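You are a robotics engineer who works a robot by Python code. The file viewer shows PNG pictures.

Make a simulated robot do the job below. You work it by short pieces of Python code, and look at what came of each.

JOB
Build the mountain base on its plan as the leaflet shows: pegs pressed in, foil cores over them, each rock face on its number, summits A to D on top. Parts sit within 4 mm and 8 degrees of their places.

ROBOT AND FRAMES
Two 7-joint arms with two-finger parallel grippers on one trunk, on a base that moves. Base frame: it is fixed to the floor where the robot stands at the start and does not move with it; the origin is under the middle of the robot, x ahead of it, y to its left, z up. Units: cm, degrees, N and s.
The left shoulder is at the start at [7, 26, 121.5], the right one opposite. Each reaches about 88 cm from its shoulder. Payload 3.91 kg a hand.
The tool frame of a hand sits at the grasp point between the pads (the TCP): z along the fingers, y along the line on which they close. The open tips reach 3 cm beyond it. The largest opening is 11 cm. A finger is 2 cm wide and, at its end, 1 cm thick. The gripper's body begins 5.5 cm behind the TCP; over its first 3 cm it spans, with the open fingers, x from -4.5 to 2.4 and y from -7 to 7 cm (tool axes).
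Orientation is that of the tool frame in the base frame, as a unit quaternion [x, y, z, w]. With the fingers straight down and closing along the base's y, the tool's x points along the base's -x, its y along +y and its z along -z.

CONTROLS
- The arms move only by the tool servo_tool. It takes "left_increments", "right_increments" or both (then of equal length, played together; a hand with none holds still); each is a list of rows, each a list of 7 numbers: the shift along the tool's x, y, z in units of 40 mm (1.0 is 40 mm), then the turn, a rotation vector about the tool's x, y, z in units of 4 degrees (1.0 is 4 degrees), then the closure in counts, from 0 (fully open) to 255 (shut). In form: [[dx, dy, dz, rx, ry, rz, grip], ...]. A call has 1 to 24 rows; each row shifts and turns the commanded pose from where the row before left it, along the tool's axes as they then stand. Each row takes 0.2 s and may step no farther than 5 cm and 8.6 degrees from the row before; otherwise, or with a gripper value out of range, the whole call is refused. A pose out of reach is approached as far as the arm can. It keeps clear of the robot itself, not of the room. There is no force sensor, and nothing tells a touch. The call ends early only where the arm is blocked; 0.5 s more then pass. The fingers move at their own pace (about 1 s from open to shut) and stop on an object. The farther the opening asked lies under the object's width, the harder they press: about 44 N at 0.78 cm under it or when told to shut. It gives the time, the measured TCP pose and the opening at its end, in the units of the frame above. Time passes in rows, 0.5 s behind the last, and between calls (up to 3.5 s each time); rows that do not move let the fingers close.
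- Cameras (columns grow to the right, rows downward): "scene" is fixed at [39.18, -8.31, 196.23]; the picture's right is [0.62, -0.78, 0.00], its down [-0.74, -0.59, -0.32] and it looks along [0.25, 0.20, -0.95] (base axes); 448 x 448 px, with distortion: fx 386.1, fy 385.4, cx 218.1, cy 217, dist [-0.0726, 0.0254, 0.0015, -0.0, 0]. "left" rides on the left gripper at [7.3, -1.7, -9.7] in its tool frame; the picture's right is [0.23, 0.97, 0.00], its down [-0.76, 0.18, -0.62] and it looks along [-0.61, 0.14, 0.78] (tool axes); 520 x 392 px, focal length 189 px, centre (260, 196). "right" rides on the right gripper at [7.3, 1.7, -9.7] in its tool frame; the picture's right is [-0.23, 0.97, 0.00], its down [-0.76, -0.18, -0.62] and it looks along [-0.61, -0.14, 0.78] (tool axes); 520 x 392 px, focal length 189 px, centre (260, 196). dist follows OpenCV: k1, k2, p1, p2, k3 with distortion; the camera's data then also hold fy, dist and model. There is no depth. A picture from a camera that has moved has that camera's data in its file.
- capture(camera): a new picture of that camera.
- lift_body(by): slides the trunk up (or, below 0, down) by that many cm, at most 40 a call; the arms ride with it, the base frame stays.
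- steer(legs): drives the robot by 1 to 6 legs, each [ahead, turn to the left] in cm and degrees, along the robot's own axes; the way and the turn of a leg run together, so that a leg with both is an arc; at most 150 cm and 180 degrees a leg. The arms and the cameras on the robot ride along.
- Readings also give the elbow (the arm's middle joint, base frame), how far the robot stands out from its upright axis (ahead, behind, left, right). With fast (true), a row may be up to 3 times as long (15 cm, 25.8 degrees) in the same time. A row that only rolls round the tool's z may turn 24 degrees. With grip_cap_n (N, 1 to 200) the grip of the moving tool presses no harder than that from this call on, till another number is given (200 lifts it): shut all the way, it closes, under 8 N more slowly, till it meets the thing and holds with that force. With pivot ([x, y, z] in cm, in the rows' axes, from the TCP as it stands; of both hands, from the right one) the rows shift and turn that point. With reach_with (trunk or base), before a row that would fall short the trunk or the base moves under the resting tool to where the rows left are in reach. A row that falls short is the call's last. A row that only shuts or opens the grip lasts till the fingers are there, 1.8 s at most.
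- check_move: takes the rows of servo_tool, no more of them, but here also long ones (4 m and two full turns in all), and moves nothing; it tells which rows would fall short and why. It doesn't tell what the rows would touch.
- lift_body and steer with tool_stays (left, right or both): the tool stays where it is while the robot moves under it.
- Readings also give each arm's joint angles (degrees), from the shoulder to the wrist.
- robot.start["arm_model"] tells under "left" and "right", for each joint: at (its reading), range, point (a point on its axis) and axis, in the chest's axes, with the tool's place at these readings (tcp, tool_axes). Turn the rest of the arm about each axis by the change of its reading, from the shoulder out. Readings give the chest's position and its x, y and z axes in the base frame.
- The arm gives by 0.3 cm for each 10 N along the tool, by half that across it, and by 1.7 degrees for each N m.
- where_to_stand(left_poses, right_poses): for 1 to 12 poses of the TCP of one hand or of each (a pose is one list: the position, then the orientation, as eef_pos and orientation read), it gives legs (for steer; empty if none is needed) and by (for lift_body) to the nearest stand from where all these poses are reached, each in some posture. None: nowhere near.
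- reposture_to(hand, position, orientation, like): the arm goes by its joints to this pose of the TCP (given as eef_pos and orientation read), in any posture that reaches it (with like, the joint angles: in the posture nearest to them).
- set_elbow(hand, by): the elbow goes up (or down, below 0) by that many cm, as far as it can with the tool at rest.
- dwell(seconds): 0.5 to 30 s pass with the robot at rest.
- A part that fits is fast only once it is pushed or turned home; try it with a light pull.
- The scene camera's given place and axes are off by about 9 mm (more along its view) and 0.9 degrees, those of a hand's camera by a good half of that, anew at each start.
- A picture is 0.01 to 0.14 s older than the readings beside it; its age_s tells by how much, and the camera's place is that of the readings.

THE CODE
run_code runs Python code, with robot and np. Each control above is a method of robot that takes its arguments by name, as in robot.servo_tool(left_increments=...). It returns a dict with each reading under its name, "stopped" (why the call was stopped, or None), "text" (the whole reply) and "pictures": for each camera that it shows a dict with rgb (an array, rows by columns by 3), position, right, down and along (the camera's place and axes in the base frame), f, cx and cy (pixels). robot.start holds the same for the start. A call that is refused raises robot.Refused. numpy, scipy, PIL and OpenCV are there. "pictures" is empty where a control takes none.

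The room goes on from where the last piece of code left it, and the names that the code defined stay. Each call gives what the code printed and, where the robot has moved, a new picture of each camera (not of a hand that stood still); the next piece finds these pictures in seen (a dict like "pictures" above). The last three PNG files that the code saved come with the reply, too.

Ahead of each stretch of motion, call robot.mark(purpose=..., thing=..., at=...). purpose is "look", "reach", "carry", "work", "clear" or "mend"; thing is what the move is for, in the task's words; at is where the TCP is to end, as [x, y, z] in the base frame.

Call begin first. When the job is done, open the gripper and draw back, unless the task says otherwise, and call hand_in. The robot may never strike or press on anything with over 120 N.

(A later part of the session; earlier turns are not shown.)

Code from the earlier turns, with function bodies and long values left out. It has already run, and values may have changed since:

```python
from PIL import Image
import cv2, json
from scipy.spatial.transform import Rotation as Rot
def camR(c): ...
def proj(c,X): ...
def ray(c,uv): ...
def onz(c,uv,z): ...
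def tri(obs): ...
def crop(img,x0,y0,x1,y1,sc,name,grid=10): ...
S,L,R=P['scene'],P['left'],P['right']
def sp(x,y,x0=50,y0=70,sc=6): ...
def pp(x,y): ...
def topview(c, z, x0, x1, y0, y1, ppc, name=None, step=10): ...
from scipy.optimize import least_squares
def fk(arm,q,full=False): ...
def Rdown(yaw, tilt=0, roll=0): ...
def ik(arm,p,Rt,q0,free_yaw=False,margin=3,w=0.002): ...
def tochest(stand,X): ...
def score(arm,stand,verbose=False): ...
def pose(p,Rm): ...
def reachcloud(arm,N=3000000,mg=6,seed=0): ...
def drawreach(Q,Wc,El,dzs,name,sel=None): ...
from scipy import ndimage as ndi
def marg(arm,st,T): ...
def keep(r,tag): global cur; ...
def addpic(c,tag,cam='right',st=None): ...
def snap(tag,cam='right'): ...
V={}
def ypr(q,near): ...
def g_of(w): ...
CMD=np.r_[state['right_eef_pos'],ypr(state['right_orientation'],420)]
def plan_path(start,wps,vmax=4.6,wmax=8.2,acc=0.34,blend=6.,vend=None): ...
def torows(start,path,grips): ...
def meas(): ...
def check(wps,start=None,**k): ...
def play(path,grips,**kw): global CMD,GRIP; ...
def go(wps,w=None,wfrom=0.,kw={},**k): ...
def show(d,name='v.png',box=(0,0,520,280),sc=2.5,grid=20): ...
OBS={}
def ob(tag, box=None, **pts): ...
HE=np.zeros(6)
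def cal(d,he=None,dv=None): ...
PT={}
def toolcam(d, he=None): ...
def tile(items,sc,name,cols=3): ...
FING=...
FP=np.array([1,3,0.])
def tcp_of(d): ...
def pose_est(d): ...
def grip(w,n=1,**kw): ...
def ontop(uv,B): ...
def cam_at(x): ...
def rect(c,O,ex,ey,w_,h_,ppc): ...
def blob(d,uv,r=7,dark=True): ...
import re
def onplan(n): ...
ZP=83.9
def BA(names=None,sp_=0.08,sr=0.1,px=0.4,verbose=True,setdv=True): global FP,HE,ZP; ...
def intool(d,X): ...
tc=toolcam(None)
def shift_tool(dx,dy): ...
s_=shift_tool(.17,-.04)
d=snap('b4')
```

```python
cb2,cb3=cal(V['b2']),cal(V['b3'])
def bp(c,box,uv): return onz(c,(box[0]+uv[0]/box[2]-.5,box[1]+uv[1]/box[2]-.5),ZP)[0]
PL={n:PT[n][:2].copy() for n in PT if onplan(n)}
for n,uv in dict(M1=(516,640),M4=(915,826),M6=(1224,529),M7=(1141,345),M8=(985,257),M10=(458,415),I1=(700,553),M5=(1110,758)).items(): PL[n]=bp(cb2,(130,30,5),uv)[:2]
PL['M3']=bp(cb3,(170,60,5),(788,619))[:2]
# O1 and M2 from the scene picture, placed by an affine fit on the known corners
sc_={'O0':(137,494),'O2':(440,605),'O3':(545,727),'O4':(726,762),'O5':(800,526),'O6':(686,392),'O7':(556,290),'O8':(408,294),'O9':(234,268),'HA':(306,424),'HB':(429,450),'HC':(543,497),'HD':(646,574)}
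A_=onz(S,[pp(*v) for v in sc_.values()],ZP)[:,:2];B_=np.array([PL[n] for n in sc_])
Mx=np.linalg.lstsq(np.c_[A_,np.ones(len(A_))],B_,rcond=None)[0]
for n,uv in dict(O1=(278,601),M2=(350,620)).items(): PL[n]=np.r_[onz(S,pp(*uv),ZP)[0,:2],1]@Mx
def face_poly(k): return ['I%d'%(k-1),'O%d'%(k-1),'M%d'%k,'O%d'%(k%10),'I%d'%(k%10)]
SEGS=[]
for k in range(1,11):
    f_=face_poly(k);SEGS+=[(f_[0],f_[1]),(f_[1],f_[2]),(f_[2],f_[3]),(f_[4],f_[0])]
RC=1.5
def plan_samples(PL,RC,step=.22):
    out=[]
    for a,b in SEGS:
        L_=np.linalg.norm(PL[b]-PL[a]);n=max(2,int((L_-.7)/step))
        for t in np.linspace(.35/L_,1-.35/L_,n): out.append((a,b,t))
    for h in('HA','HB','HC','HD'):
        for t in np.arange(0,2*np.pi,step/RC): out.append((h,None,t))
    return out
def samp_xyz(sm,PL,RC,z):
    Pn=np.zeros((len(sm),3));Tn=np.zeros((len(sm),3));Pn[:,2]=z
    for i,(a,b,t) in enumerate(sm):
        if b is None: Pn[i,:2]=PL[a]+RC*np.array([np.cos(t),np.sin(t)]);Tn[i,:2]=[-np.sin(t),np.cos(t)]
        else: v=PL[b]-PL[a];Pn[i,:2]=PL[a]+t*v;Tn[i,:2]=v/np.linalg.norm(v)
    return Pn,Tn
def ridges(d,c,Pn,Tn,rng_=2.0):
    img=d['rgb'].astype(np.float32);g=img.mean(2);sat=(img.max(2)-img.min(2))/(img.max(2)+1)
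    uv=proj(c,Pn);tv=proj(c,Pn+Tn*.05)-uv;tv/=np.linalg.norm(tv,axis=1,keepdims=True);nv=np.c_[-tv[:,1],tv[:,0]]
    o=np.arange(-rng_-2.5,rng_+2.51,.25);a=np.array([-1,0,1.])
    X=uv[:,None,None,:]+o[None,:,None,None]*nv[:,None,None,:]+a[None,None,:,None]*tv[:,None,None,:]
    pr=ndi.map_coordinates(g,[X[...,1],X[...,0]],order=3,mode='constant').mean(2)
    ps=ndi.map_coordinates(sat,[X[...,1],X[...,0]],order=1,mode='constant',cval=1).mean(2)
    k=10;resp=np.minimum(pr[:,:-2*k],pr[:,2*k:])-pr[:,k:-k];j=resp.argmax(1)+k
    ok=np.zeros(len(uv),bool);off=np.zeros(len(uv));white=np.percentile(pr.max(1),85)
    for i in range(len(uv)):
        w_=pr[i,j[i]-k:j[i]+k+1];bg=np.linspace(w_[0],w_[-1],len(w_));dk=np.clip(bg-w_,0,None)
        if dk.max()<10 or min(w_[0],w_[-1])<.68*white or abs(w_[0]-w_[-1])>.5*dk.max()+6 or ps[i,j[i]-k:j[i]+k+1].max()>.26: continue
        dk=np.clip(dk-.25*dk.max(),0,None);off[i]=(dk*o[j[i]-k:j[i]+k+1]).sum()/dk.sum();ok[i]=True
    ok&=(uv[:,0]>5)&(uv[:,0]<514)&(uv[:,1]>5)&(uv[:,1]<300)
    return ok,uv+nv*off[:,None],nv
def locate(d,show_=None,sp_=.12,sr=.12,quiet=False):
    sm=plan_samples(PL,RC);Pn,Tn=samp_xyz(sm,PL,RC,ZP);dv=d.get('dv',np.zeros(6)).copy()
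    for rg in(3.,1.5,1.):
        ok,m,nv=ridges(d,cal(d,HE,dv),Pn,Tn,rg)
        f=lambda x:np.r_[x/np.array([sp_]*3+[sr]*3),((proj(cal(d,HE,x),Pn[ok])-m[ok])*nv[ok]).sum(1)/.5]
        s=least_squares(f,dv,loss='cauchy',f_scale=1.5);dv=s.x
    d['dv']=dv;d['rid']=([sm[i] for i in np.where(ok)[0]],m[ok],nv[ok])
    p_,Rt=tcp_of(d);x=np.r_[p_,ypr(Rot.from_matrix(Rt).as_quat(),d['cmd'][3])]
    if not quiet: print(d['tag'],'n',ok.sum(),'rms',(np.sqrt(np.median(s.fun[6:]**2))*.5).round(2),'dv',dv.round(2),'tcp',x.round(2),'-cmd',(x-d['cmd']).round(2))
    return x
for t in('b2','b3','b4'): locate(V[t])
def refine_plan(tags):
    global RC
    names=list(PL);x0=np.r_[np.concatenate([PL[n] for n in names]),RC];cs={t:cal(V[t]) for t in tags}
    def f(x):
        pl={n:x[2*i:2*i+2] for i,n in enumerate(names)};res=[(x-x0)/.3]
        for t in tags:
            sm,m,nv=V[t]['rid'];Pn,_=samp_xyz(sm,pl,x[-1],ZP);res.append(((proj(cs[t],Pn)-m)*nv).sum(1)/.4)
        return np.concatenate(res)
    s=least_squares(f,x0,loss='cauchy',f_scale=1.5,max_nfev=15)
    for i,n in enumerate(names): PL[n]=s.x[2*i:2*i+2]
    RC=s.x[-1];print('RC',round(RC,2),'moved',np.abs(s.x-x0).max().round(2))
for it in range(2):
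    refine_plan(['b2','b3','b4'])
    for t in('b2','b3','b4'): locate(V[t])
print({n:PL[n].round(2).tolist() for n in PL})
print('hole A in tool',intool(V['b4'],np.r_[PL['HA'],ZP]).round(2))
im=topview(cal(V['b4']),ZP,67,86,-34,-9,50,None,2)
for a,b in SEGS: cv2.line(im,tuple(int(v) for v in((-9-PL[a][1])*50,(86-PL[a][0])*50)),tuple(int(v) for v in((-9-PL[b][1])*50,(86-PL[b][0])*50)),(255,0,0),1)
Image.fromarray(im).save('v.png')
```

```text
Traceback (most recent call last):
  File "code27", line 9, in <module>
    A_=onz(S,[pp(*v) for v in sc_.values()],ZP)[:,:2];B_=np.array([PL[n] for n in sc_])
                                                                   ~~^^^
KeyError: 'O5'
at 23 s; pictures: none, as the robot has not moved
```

```python
for n in('O5','O6','O7'): PL[n]=onz(cb2,OBS[n]['b2'],ZP)[0,:2]
A_=onz(S,[pp(*v) for v in sc_.values()],ZP)[:,:2];B_=np.array([PL[n] for n in sc_])
Mx=np.linalg.lstsq(np.c_[A_,np.ones(len(A_))],B_,rcond=None)[0]
for n,uv in dict(O1=(278,601),M2=(350,620)).items(): PL[n]=np.r_[onz(S,pp(*uv),ZP)[0,:2],1]@Mx
def face_poly(k): return ['I%d'%(k-1),'O%d'%(k-1),'M%d'%k,'O%d'%(k%10),'I%d'%(k%10)]
SEGS=[]
for k in range(1,11):
    f_=face_poly(k);SEGS+=[(f_[0],f_[1]),(f_[1],f_[2]),(f_[2],f_[3]),(f_[4],f_[0])]
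RC=1.5
def plan_samples(PL,RC,step=.22):
    out=[]
    for a,b in SEGS:
        L_=np.linalg.norm(PL[b]-PL[a]);n=max(2,int((L_-.7)/step))
        for t in np.linspace(.35/L_,1-.35/L_,n): out.append((a,b,t))
    for h in('HA','HB','HC','HD'):
        for t in np.arange(0,2*np.pi,step/RC): out.append((h,None,t))
    return out
def samp_xyz(sm,PL,RC,z):
    Pn=np.zeros((len(sm),3));Tn=np.zeros((len(sm),3));Pn[:,2]=z
    for i,(a,b,t) in enumerate(sm):
        if b is None: Pn[i,:2]=PL[a]+RC*np.array([np.cos(t),np.sin(t)]);Tn[i,:2]=[-np.sin(t),np.cos(t)]
        else: v=PL[b]-PL[a];Pn[i,:2]=PL[a]+t*v;Tn[i,:2]=v/np.linalg.norm(v)
    return Pn,Tn
def ridges(d,c,Pn,Tn,rng_=2.0):
    img=d['rgb'].astype(np.float32);g=img.mean(2);sat=(img.max(2)-img.min(2))/(img.max(2)+1)
    uv=proj(c,Pn);tv=proj(c,Pn+Tn*.05)-uv;tv/=np.linalg.norm(tv,axis=1,keepdims=True);nv=np.c_[-tv[:,1],tv[:,0]]
    o=np.arange(-rng_-2.5,rng_+2.51,.25);a=np.array([-1,0,1.])
    X=uv[:,None,None,:]+o[None,:,None,None]*nv[:,None,None,:]+a[None,None,:,None]*tv[:,None,None,:]
    pr=ndi.map_coordinates(g,[X[...,1],X[...,0]],order=3,mode='constant').mean(2)
    ps=ndi.map_coordinates(sat,[X[...,1],X[...,0]],order=1,mode='constant',cval=1).mean(2)
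    k=10;resp=np.minimum(pr[:,:-2*k],pr[:,2*k:])-pr[:,k:-k];j=resp.argmax(1)+k
    ok=np.zeros(len(uv),bool);off=np.zeros(len(uv));white=np.percentile(pr.max(1),85)
    for i in range(len(uv)):
        w_=pr[i,j[i]-k:j[i]+k+1];bg=np.linspace(w_[0],w_[-1],len(w_));dk=np.clip(bg-w_,0,None)
        if dk.max()<10 or min(w_[0],w_[-1])<.68*white or abs(w_[0]-w_[-1])>.5*dk.max()+6 or ps[i,j[i]-k:j[i]+k+1].max()>.26: continue
        dk=np.clip(dk-.25*dk.max(),0,None);off[i]=(dk*o[j[i]-k:j[i]+k+1]).sum()/dk.sum();ok[i]=True
    ok&=(uv[:,0]>5)&(uv[:,0]<514)&(uv[:,1]>5)&(uv[:,1]<300)
    return ok,uv+nv*off[:,None],nv
def locate(d,show_=None,sp_=.12,sr=.12,quiet=False):
    sm=plan_samples(PL,RC);Pn,Tn=samp_xyz(sm,PL,RC,ZP);dv=d.get('dv',np.zeros(6)).copy()
    for rg in(3.,1.5,1.):
        ok,m,nv=ridges(d,cal(d,HE,dv),Pn,Tn,rg)
        f=lambda x:np.r_[x/np.array([sp_]*3+[sr]*3),((proj(cal(d,HE,x),Pn[ok])-m[ok])*nv[ok]).sum(1)/.5]
        s=least_squares(f,dv,loss='cauchy',f_scale=1.5);dv=s.x
    d['dv']=dv;d['rid']=([sm[i] for i in np.where(ok)[0]],m[ok],nv[ok])
    p_,Rt=tcp_of(d);x=np.r_[p_,ypr(Rot.from_matrix(Rt).as_quat(),d['cmd'][3])]
    if not quiet: print(d['tag'],'n',ok.sum(),'rms',(np.sqrt(np.median(s.fun[6:]**2))*.5).round(2),'dv',dv.round(2),'tcp',x.round(2),'-cmd',(x-d['cmd']).round(2))
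    return x
for t in('b2','b3','b4'): locate(V[t])
def refine_plan(tags):
    global RC
    names=list(PL);x0=np.r_[np.concatenate([PL[n] for n in names]),RC];cs={t:cal(V[t]) for t in tags}
    def f(x):
        pl={n:x[2*i:2*i+2] for i,n in enumerate(names)};res=[(x-x0)/.3]
        for t in tags:
            sm,m,nv=V[t]['rid'];Pn,_=samp_xyz(sm,pl,x[-1],ZP);res.append(((proj(cs[t],Pn)-m)*nv).sum(1)/.4)
        return np.concatenate(res)
    s=least_squares(f,x0,loss='cauchy',f_scale=1.5,max_nfev=15)
    for i,n in enumerate(names): PL[n]=s.x[2*i:2*i+2]
    RC=s.x[-1];print('RC',round(RC,2),'moved',np.abs(s.x-x0).max().round(2))
for it in range(2):
    refine_plan(['b2','b3','b4'])
    for t in('b2','b3','b4'): locate(V[t])
print({n:PL[n].round(2).tolist() for n in PL})
print('hole A in tool',intool(V['b4'],np.r_[PL['HA'],ZP]).round(2))
im=topview(cal(V['b4']),ZP,67,86,-34,-9,50,None,2)
for a,b in SEGS: cv2.line(im,tuple(int(v) for v in((-9-PL[a][1])*50,(86-PL[a][0])*50)),tuple(int(v) for v in((-9-PL[b][1])*50,(86-PL[b][0])*50)),(255,0,0),1)
Image.fromarray(im).save('v.png')
```

```text
b2 n 598 rms 0.1 dv [ 0.04 -0.07  0.02  0.06 -0.18  0.03] tcp [ 75.01 -15.47  98.92 234.86  -0.23   0.08] -cmd [ 0.01  0.03 -0.08 -0.14 -0.23  0.08]
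b3 n 593 rms 0.12 dv [-0.01  0.02 -0.01  0.05  0.08 -0.13] tcp [ 74.47 -16.    92.16 205.03   0.03  -0.12] -cmd [-0.08 -0.05 -0.04  0.03  0.03 -0.12]
b4 n 573 rms 0.13 dv [-0.02  0.04 -0.    0.04 -0.08 -0.05] tcp [ 74.67 -15.81  90.36 204.8    0.01  -0.05] -cmd [-0.02  0.04 -0.09 -0.2   0.01 -0.05]
RC 1.5 moved 0.31
b2 n 593 rms 0.05 dv [ 0.02 -0.05  0.    0.05 -0.14  0.05] tcp [ 75.   -15.46  98.91 234.88  -0.21   0.04] -cmd [-0.    0.04 -0.09 -0.12 -0.21  0.04]
b3 n 595 rms 0.05 dv [-0.01  0.02 -0.01  0.05  0.09 -0.13] tcp [ 74.47 -16.    92.16 205.03   0.03  -0.14] -cmd [-0.08 -0.05 -0.04  0.03  0.03 -0.14]
b4 n 578 rms 0.04 dv [-0.02  0.04 -0.    0.03 -0.07 -0.05] tcp [ 74.67 -15.81  90.36 204.8    0.02  -0.06] -cmd [-0.02  0.04 -0.09 -0.2   0.02 -0.06]
RC 1.5 moved 0.03
b2 n 594 rms 0.05 dv [ 0.02 -0.04 -0.    0.04 -0.12  0.06] tcp [ 75.   -15.45  98.9  234.88  -0.2    0.02] -cmd [-0.    0.05 -0.1  -0.12 -0.2   0.02]
b3 n 596 rms 0.05 dv [-0.01  0.03 -0.01  0.05  0.1  -0.12] tcp [ 74.47 -16.    92.16 205.03   0.04  -0.15] -cmd [-0.08 -0.05 -0.04  0.03  0.04 -0.15]
b4 n 579 rms 0.04 dv [-0.02  0.05 -0.01  0.02 -0.06 -0.04] tcp [ 74.67 -15.8   90.35 204.8    0.03  -0.07] -cmd [-0.02  0.04 -0.1  -0.2   0.03 -0.07]
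{'HA': [74.59, -15.96], 'HB': [76.35, -19.66], 'HC': [77.38, -23.5], 'HD': [77.24, -27.56], 'I0': [71.87, -14.45], 'I2': [75.41, -21.86], 'I3': [75.76, -25.82], 'I4': [75.13, -30.01], 'I5': [78.73, -29.3], 'I6': [79.35, -25.14], 'I7': [79.0, -21.18], 'I8': [77.29, -17.47], 'I9': [75.48, -13.77], 'O0': [69.15, -12.78], 'O2': [72.16, -22.78], 'O3': [71.0, -27.54], 'O4': [73.46, -32.71], 'O8': [80.35, -16.08], 'O9': [77.5, -11.08], 'M9': [79.92, -13.98], 'M1': [68.34, -16.09], 'M4': [71.64, -29.98], 'M6': [83.4, -28.09], 'M7': [84.28, -22.43], 'M8': [82.91, -18.2], 'M10': [72.11, -11.45], 'I1': [73.7, -18.15], 'M5': [77.13, -32.49], 'M3': [70.94, -24.56], 'O5': [81.74, -30.81], 'O6': [83.21, -25.31], 'O7': [83.55, -20.11], 'O1': [68.99, -18.36], 'M2': [69.95, -20.54]}
hole A in tool [-0.13  0.1   6.39]
at 23 s; pictures: v.png
```

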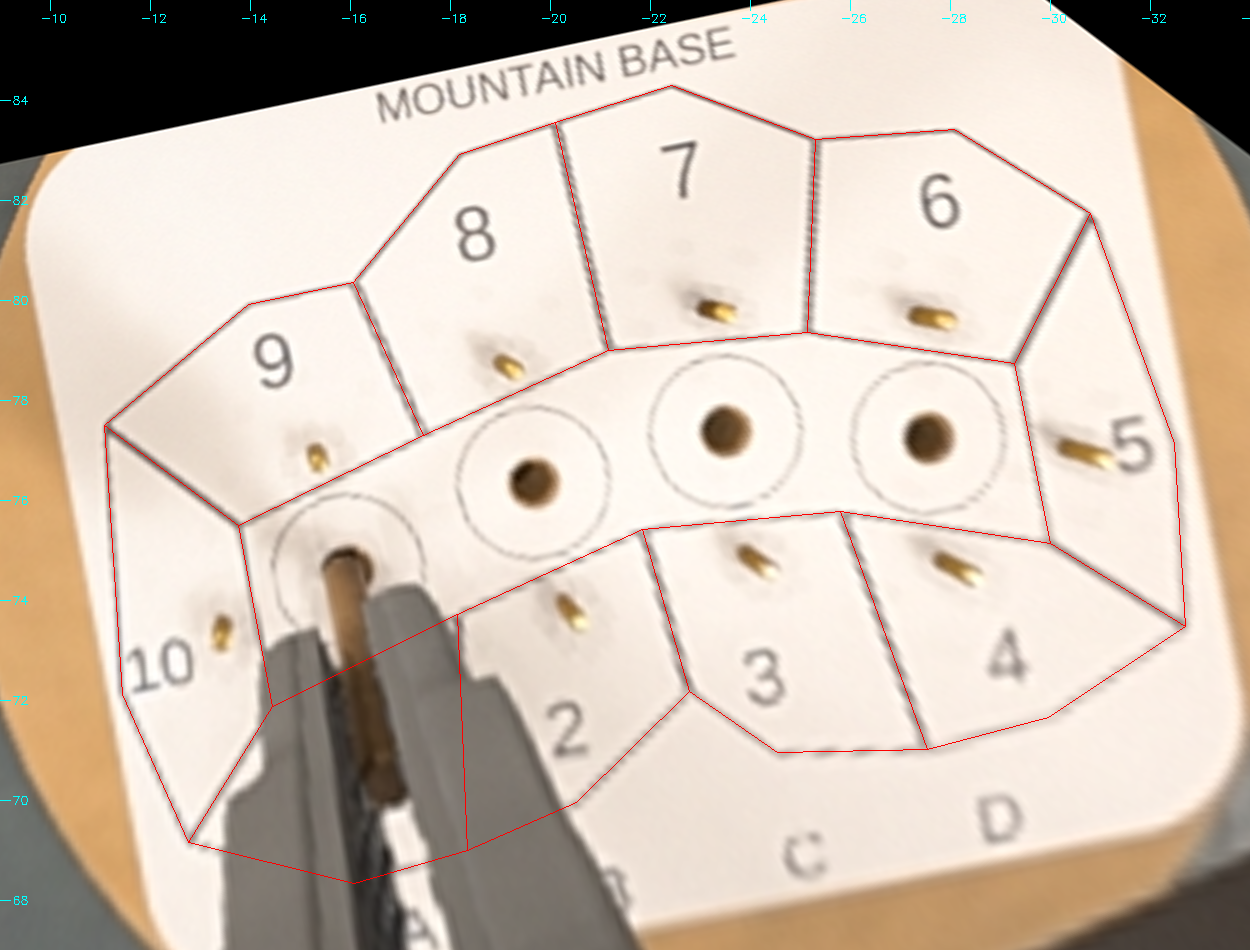

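```python
robot.mark(purpose='work',thing='peg',at=[74.6,-15.95,88.5])
s_=shift_tool(-.09,.07);x=CMD+np.r_[s_,0,0,0]
path=np.array([x-[0,0,dz,0,0,0] for dz in(.1,.45,.95,1.5)])
play(path,[255]*4)
d=snap('b5');locate(d)
show(d,'v.png',(235,125,295,195),12,10)
```

```text
t 23.9 rows 4 at [ 74.71 -16.07  89.31 204.96  -0.17  -0.27] err [ 0.07 -0.13  0.36 -0.04 -0.17 -0.27] w 0.6 J [98.1, 126.0, -126.4, 92.5, -60.3, -6.2, -86.8] chest z 132.38
b5 n 577 rms 0.04 dv [-0.01 -0.03  0.04 -0.06 -0.01  0.03] tcp [ 74.57 -15.86  89.32 204.82  -0.19  -0.29] -cmd [-0.07  0.09  0.37 -0.18 -0.19 -0.29]
at 24 s; pictures: scene, right, v.png
```

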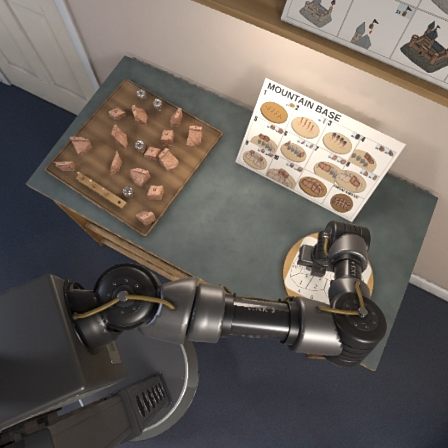

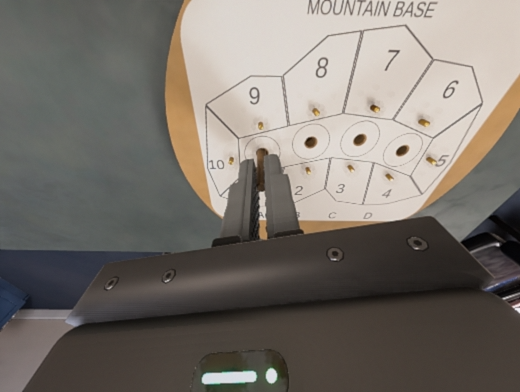

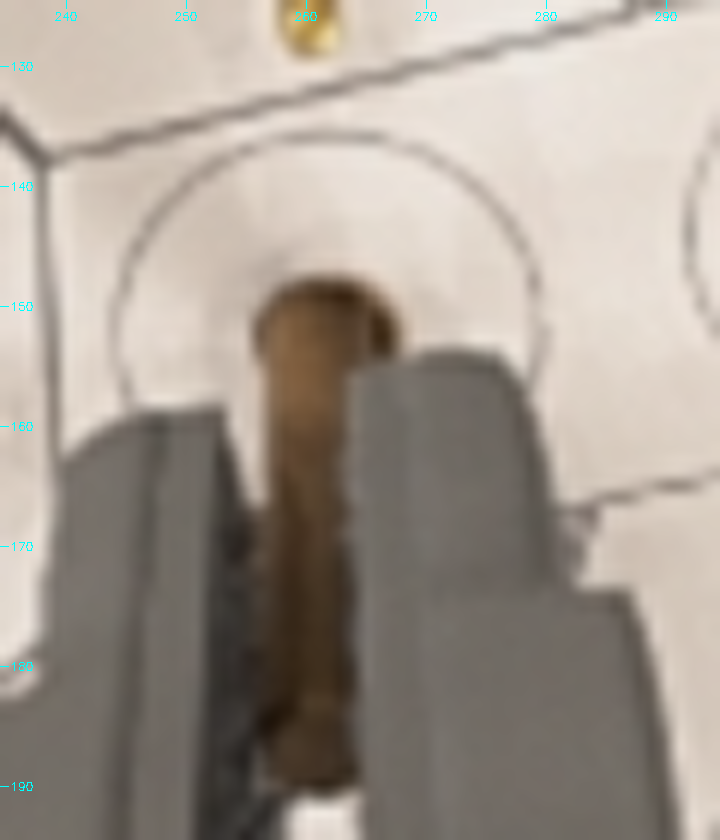

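```python
path=np.array([CMD-[0,0,dz,0,0,0] for dz in(.35,.7)])
play(path,[255]*2)
d=snap('b6');locate(d)
tile([(V[t]['rgb'],240,135,45,65) for t in('b4','b5','b6')],9,'v.png')
```

```text
t 24.6 rows 2 at [ 74.8  -15.98  88.81 204.96  -0.29  -0.3 ] err [ 0.16 -0.04  0.56 -0.04 -0.29 -0.3 ] w 0.6 J [98.7, 125.7, -127.6, 92.0, -59.6, -6.4, -87.0] chest z 132.24
b6 n 569 rms 0.04 dv [-0.03 -0.11  0.07 -0.07 -0.09 -0.05] tcp [ 74.56 -15.84  88.86 204.83  -0.2   -0.42] -cmd [-0.07  0.1   0.61 -0.17 -0.2  -0.42]
at 25 s; pictures: scene, right, v.png
```

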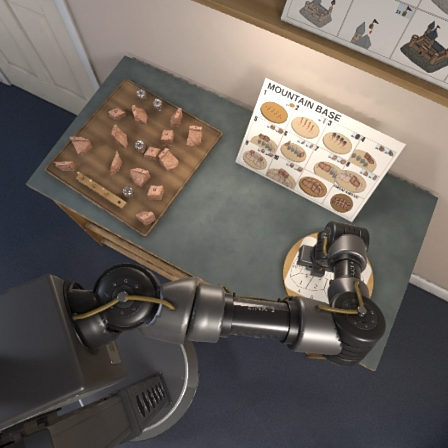

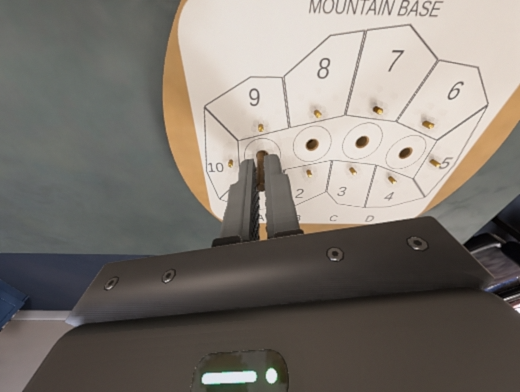

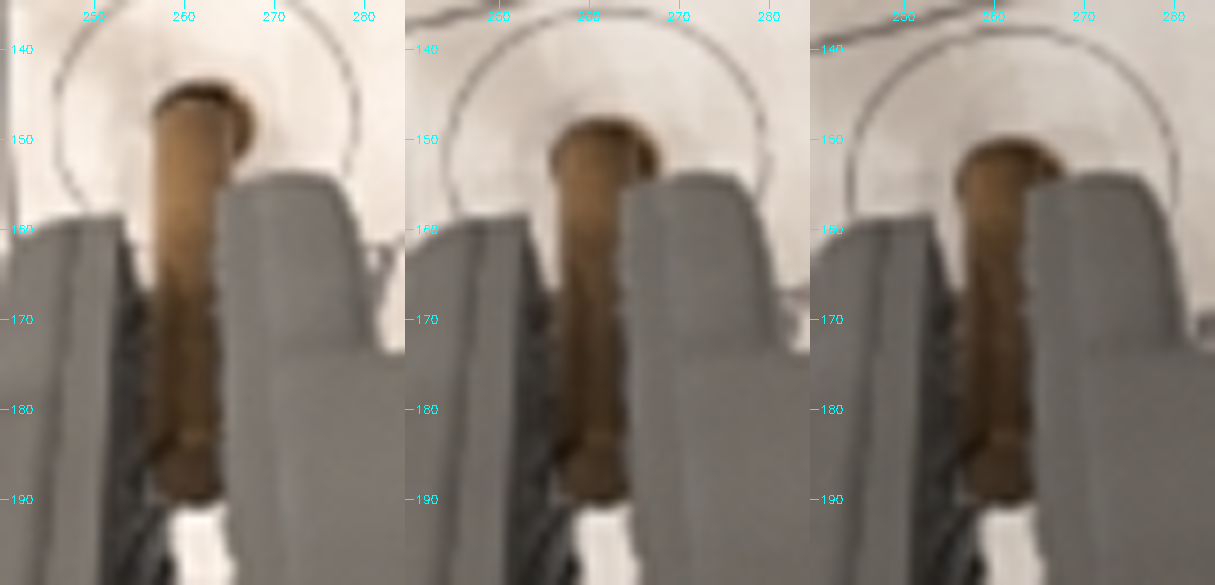

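```python
path=np.array([CMD-[0,0,dz,0,0,0] for dz in(.25,.5)])
play(path,[255]*2)
d=snap('b7');locate(d)
tile([(V[t]['rgb'],240,135,45,65) for t in('b5','b6','b7')],9,'v.png')
```

```text
t 25.1 rows 2 at [ 74.77 -15.95  88.78 205.07  -0.19  -0.75] err [ 0.13 -0.01  1.03  0.07 -0.19 -0.75] w 0.67 J [98.9, 125.6, -128.0, 91.8, -59.3, -6.6, -87.0] chest z 132.32
b7 n 570 rms 0.04 dv [-0.13  0.06 -0.02  0.02 -0.11  0.01] tcp [ 74.54 -15.82  88.85 204.82  -0.32  -0.66] -cmd [-0.09  0.12  1.1  -0.18 -0.32 -0.66]
at 25 s; pictures: scene, v.png
```

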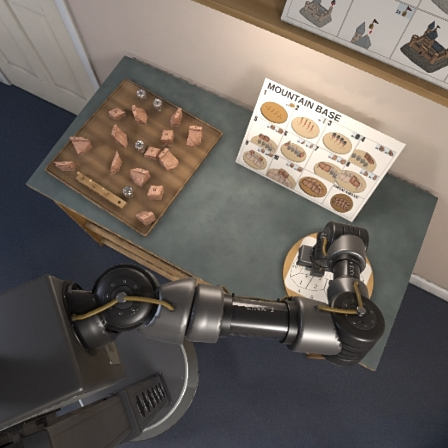

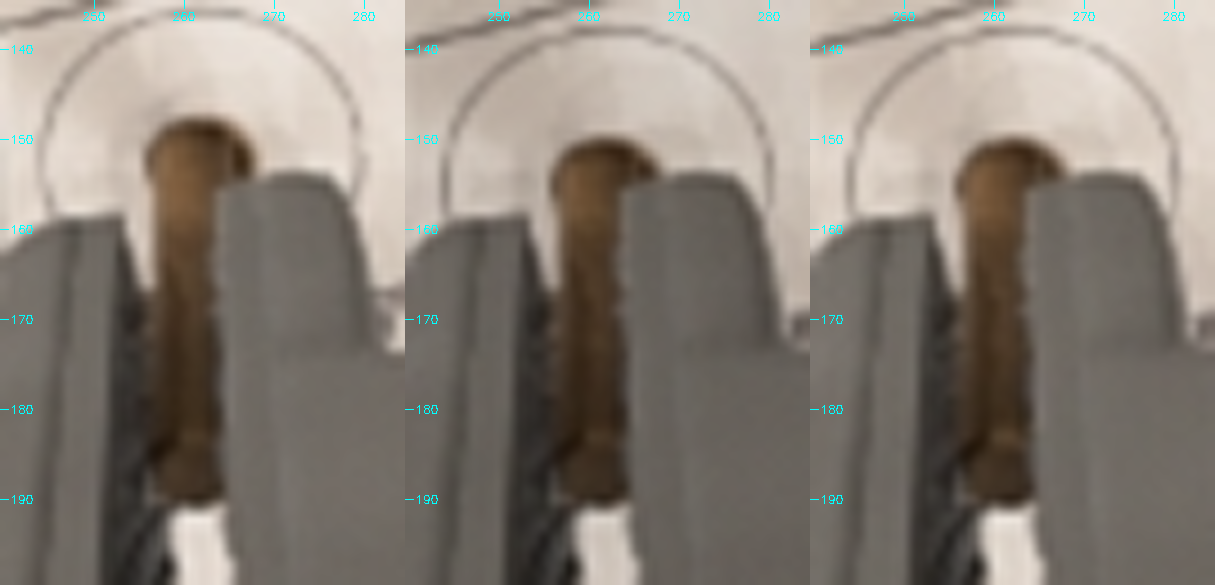

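```python
robot.mark(purpose='clear',thing='peg',at=[74.6,-15.9,95])
x=CMD.copy();x[2]=88.95
play(np.array([x-[0,0,.4,0,0,0],x,x,x]),[255,255,g_of(3),g_of(3)])
d=snap('b8');locate(d)
show(d,'v.png',(230,130,300,210),8,10)
robot.mark(purpose='reach',thing='peg',at=[55.2,47.8,89])
p=PT['p2']
wp=[[CMD[0],CMD[1],97,CMD[3]],[72,13,100,255],[p[0]+1,p[1]-2,99,312],[p[0],p[1],94,315]]
print(check(wp,blend=[3,14,4]))
go(wp,blend=[3,14,4])
d=snap('c1')
show(d,'v2.png',(120,20,440,240),4,20)
```

```text
t 26.2 rows 4 at [ 74.79 -15.98  88.91 204.96  -0.    -0.  ] err [ 0.15 -0.04 -0.04 -0.04 -0.   -0.  ] w 3.03 J [98.0, 125.7, -127.1, 92.3, -59.6, -5.8, -86.9] chest z 132.3
b8 n 590 rms 0.05 dv [-0.07  0.15  0.04  0.02 -0.12 -0.09] tcp [ 74.59 -15.86  88.95 204.88   0.01   0.02] -cmd [-0.05  0.08  0.   -0.12  0.01  0.02]
every row is in reach
t 30.6 rows 20 at [ 54.98  47.78  93.87 315.08  -0.32   0.13] err [-0.22 -0.   -0.13  0.08 -0.32  0.13] w 3.03 J [89.3, 29.1, -114.0, 100.1, -66.0, -4.7, -93.3] chest z 131.88
at 31 s; pictures: scene, right, left, v.png, v2.png
```

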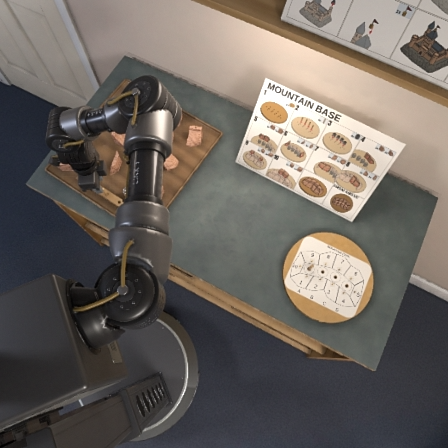

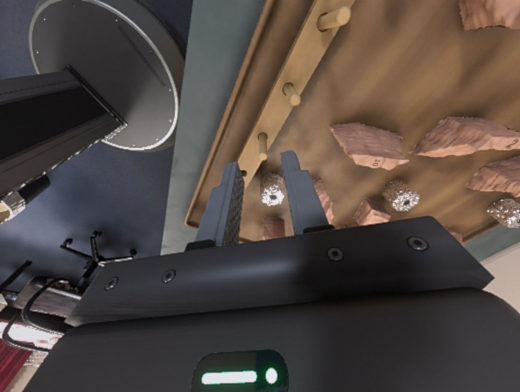

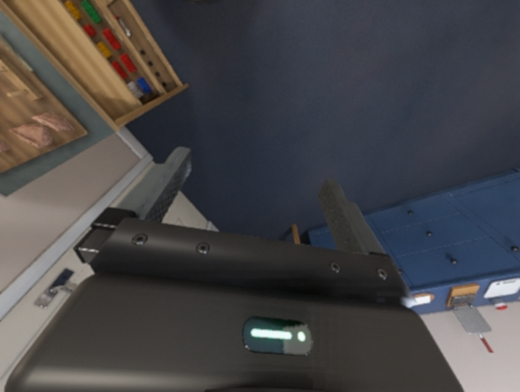

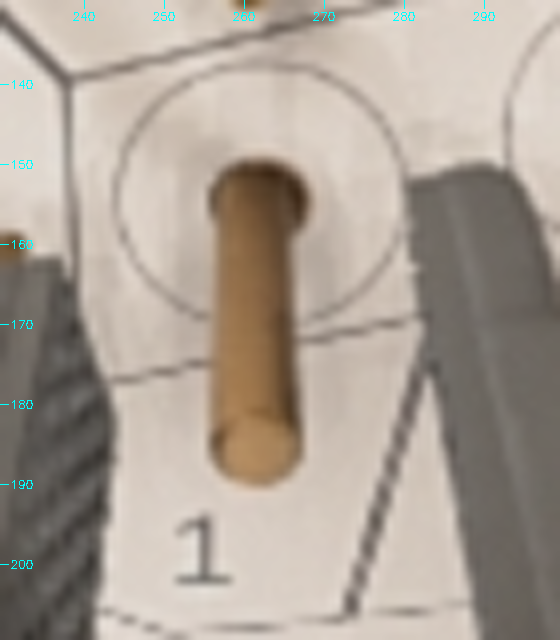

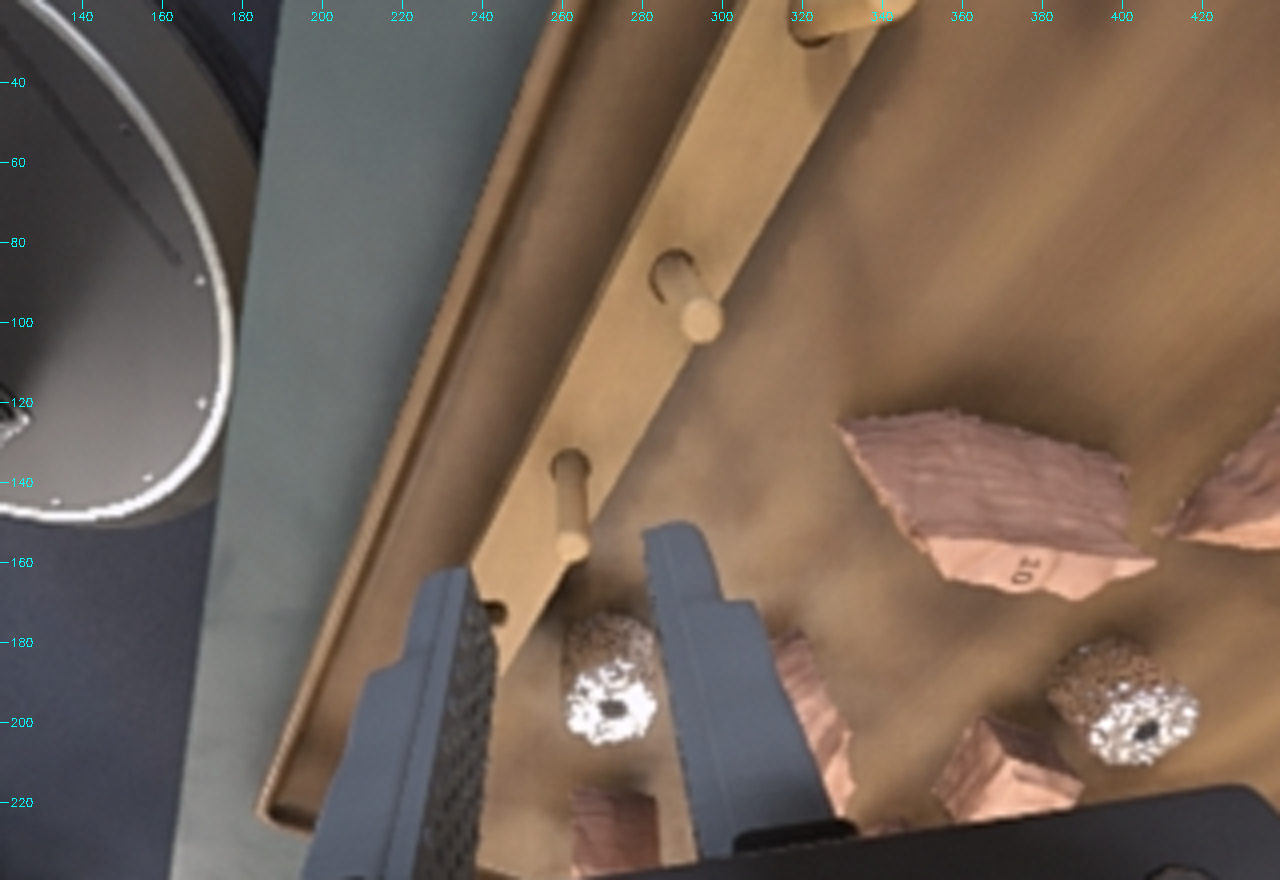

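```python
ob('c1',(120,20,4),p2=(573,547),p3=(702,321),k1=(613,709),k2=(1147,732),h2=(571,468),h3=(675,279),tc1=(261,820))
def sync_plan():
    # keep the line-fitted plan in step with the point fit
    ns=[n for n in PT if onplan(n) and n in PL];A=np.array([PL[n] for n in ns]);B=np.array([PT[n][:2] for n in ns])
    M,_=cv2.estimateAffinePartial2D(A,B,method=cv2.LMEDS)
    for n in PL: PL[n]=M@np.r_[PL[n],1]
BA();sync_plan()
x=np.r_[tcp_of(V['c1'])[0],ypr(Rot.from_matrix(tcp_of(V['c1'])[1]).as_quat(),315)];err=x-V['c1']['cmd'];print('err',err.round(2))
print('peg in tool',intool(V['c1'],PT['p2']).round(2))
err[3:]=0
go([np.r_[PT['p2'][:2],PT['p2'][2]+.6,315,0,0]-err])
d=snap('c2')
print(onz(toolcam(None),(261.3,186),.6))
show(d,'v.png',(230,130,300,210),8,10)
```

```text
HE [-0.14  0.05  0.25 -0.3   0.11 -0.1 ] sd [0.04 0.09 0.14 0.13 0.12 0.11] finger [0.92 2.9  0.12] cam in tool [ 7.14  1.52 -9.54] ZP 83.96
a1 dv [-0.05 -0.08 -0.03  0.01 -0.06 -0.02] rms 0.18 []
a2 dv [-0.07  0.09  0.03  0.02  0.05 -0.04] rms 0.1 []
a3 dv [ 0.04 -0.03 -0.   -0.   -0.02  0.  ] rms 0.16 []
b2 dv [-0.    0.01  0.01 -0.01 -0.03  0.05] rms 0.17 []
b3 dv [ 0.01  0.02 -0.02  0.01  0.01 -0.07] rms 0.12 []
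c1 dv [ 0.08 -0.02 -0.02 -0.    0.04 -0.  ] rms 0.18 []
r0 dv [ 0.03 -0.    0.03 -0.04 -0.03  0.11] rms 0.17 []
stand1 dv [-0.04  0.03  0.01 -0.    0.07  0.01] rms 0.22 []
p1 [55.63 42.81 88.48] [0.09 0.05 0.19]
p2 [55.16 47.79 88.51] [0.08 0.06 0.18]
p3 [54.73 52.78 88.46] [0.08 0.06 0.19]
p4 [54.28 57.72 88.53] [0.11 0.14 0.23]
k1 [59.87 42.76 85.8 ] [0.09 0.06 0.18]
k2 [74.39 50.75 85.67] [0.18 0.09 0.21]
HA [ 74.59 -15.94  83.96] [0.08 0.07 0.23]
HB [ 76.36 -19.65  83.96] [0.08 0.09 0.23]
HC [ 77.39 -23.51  83.96] [0.08 0.12 0.23]
HD [ 77.26 -27.57  83.96] [0.09 0.15 0.23]
err [-0.33  0.19 -0.14 -0.04 -0.29 -0.04]
peg in tool [-0.36  0.08  5.35]
t 31.7 rows 3 at [ 55.41  47.6   89.05 315.08  -0.21   0.09] err [-0.08 -0.   -0.2   0.08 -0.21  0.09] w 3.03 J [84.0, 28.4, -115.5, 94.9, -61.9, -7.6, -97.5] chest z 131.88
[[-0.06354304 -0.01640645  0.6       ]]
at 32 s; pictures: scene, right, v.png
```

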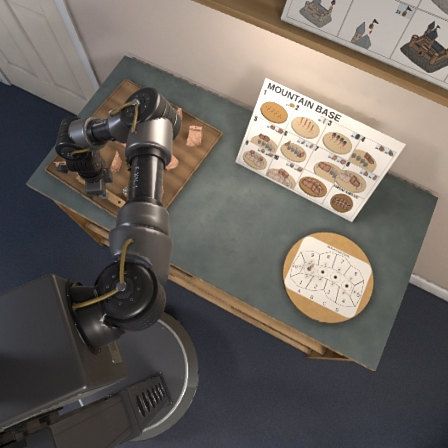

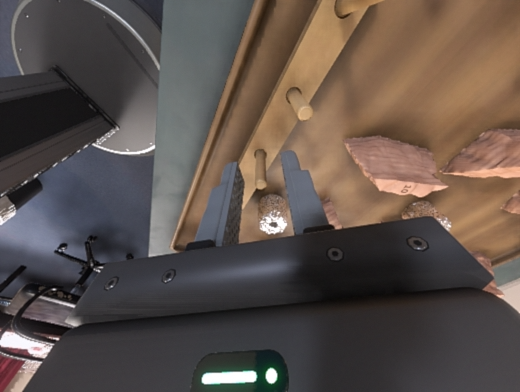

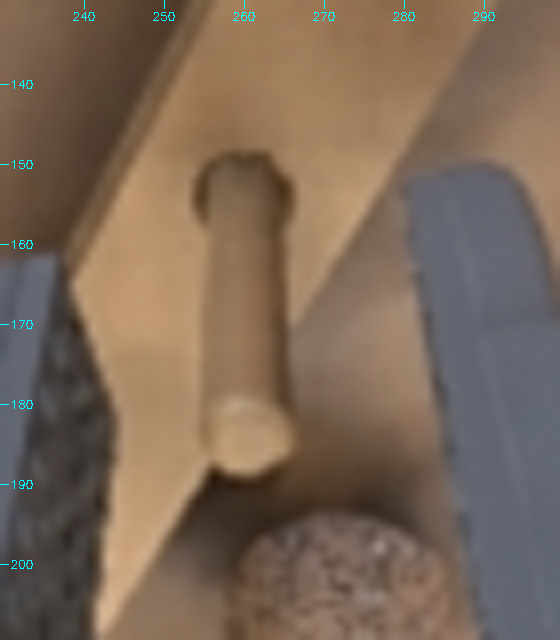

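```python
ob('c2',(230,130,8),p2=(247,437),h2=(242,198))
grip(0)
H=PL['HB']
robot.mark(purpose='carry',thing='peg',at=[H[0],H[1],90.8])
wp=[[CMD[0],CMD[1],99,CMD[3]],[72,14,101,275],[H[0],H[1]+1,97,232],[H[0],H[1],90.9,230]]
print(check(wp,blend=[4,14,4]))
go(wp,blend=[4,14,4])
d=snap('d1');locate(d)
print('hole in tool',intool(d,np.r_[H,ZP]).round(2))
tile([(V[t]['rgb'],240,135,45,65) for t in('b3','d1')],12,'v.png',2)
```

```text
t 32.4 rows 1 at [ 55.4   47.6   89.03 315.08  -0.21   0.09] err [-0.09 -0.   -0.22  0.08 -0.21  0.09] w 0.65 J [84.0, 28.3, -115.5, 94.9, -61.9, -7.6, -97.5] chest z 131.88
every row is in reach
t 37.1 rows 21 at [ 76.43 -19.83  90.66 230.16   0.16   0.2 ] err [ 0.07 -0.17 -0.24  0.16  0.16  0.2 ] w 0.65 J [84.5, 121.6, -126.0, 87.0, -49.7, 4.9, -112.2] chest z 132.26
d1 n 559 rms 0.05 dv [-0.12 -0.03 -0.03 -0.04 -0.16 -0.04] tcp [ 76.34 -19.54  90.74 229.98   0.21   0.17] -cmd [-0.02  0.12 -0.16 -0.02  0.21  0.17]
hole in tool [-0.06  0.11  6.78]
at 37 s; pictures: scene, right, v.png
```

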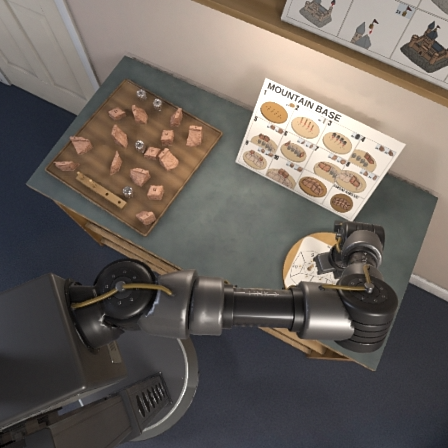

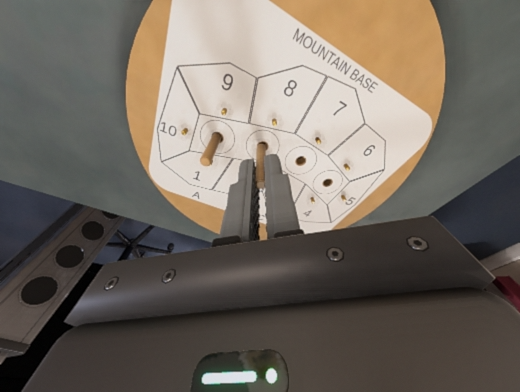

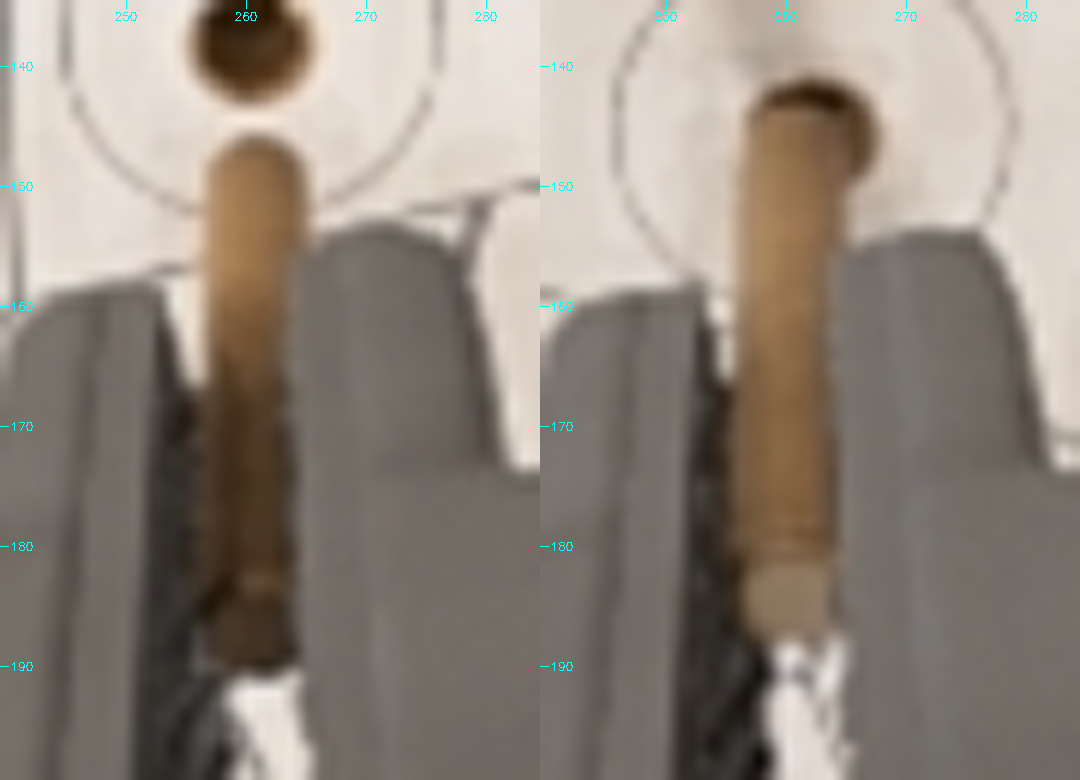

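```python
def press_peg(dx,dy,tag,zend=87.8):
    s_=shift_tool(dx,dy);x=CMD+np.r_[s_,0,0,0]
    robot.mark(purpose='work',thing='peg',at=[float(x[0]),float(x[1]),88.85])
    zs=[x[2]-.2,x[2]-.6]+list(np.linspace(x[2]-.6,zend,6)[1:])
    play(np.array([np.r_[x[:2],z,x[3:]] for z in zs]),[255]*len(zs))
    d=snap(tag);return locate(d)
press_peg(-.22,.09,'d2')
tile([(V[t]['rgb'],240,135,45,65) for t in('b7','d1','d2')],9,'v.png')
```

```text
t 39.0 rows 7 at [ 76.39 -19.92  88.82 229.8   -0.17  -0.46] err [ 0.1  -0.03  1.02 -0.2  -0.17 -0.46] w 0.65 J [88.3, 121.0, -130.7, 84.7, -47.9, 4.2, -113.3] chest z 132.02
d2 n 534 rms 0.05 dv [-0.13  0.06 -0.09  0.02 -0.04  0.05] tcp [ 76.19 -19.76  88.78 229.78  -0.04  -0.6 ] -cmd [-0.11  0.12  0.98 -0.22 -0.04 -0.6 ]
at 39 s; pictures: scene, right, left, v.png
```

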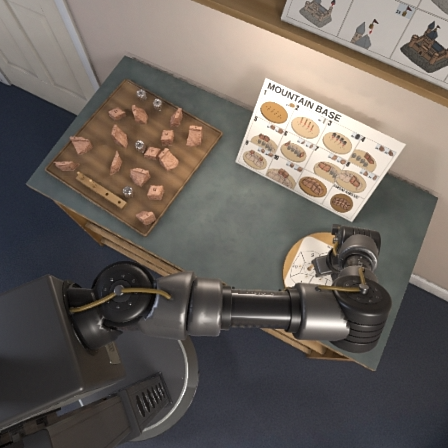

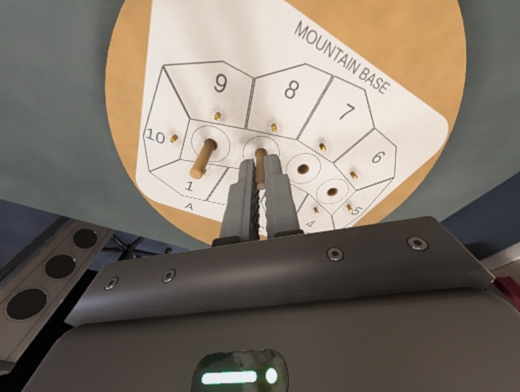

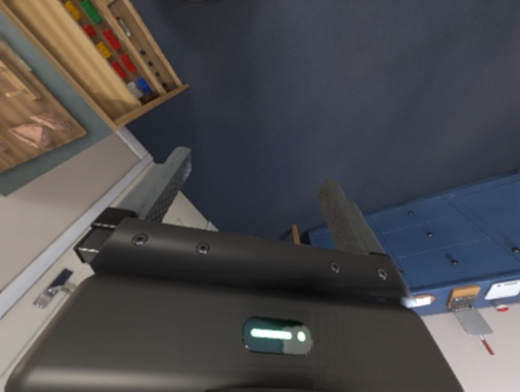

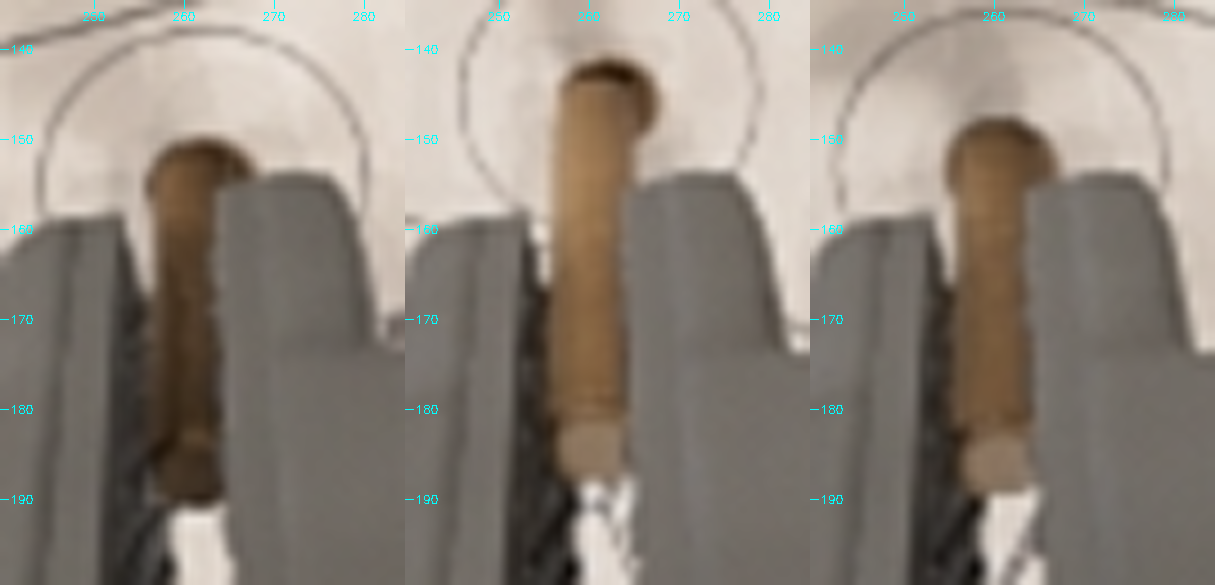

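```python
def release_peg(tag,z=88.92):
    x=CMD.copy();x[2]=z
    robot.mark(purpose='clear',thing='peg',at=[float(x[0]),float(x[1]),95])
    play(np.array([x-[0,0,.4,0,0,0],x,x]),[255,g_of(2.6),g_of(2.6)])
    d=snap(tag);locate(d)
release_peg('d3')
p=PT['p3']
robot.mark(purpose='reach',thing='peg',at=[float(p[0]),float(p[1]),89.1])
wp=[[CMD[0],CMD[1],97,CMD[3]],[72,13,100,280],[p[0]+1,p[1]-2,99,337],[p[0],p[1],93.5,340]]
print(check(wp,blend=[3,14,4]))
go(wp,blend=[3,14,4])
d=snap('e1')
show(V['d3'],'v.png',(180,120,300,210),8,10)
show(d,'v2.png',(200,20,520,240),4,20)
print(proj(cal(d),[PT[n] for n in('p3','p4','k1','k2')]))
```

```text
t 40.0 rows 3 at [ 76.44 -20.05  88.78 229.9   -0.15   0.06] err [ 0.15 -0.16 -0.14 -0.1  -0.15  0.06] w 2.64 J [87.5, 121.4, -129.8, 85.4, -48.1, 4.5, -113.1] chest z 131.98
d3 n 513 rms 0.05 dv [-0.1   0.03 -0.02 -0.04 -0.12  0.05] tcp [ 76.26 -19.78  88.86 229.83  -0.21   0.01] -cmd [-0.04  0.11 -0.06 -0.17 -0.21  0.01]
every row is in reach
t 45.3 rows 22 at [ 54.96  52.62  93.42 340.19  -0.11   0.02] err [ 0.23 -0.16 -0.08  0.19 -0.11  0.02] w 2.64 J [87.7, 22.8, -113.0, 87.6, -66.1, -1.0, -123.7] chest z 132.43
[[260.41935276 152.70462966]
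 [313.70734538 114.8807322 ]
 [215.91825549 213.67231075]
 [318.04261496 249.80726369]]
at 45 s; pictures: scene, right, left, v.png, v2.png
```

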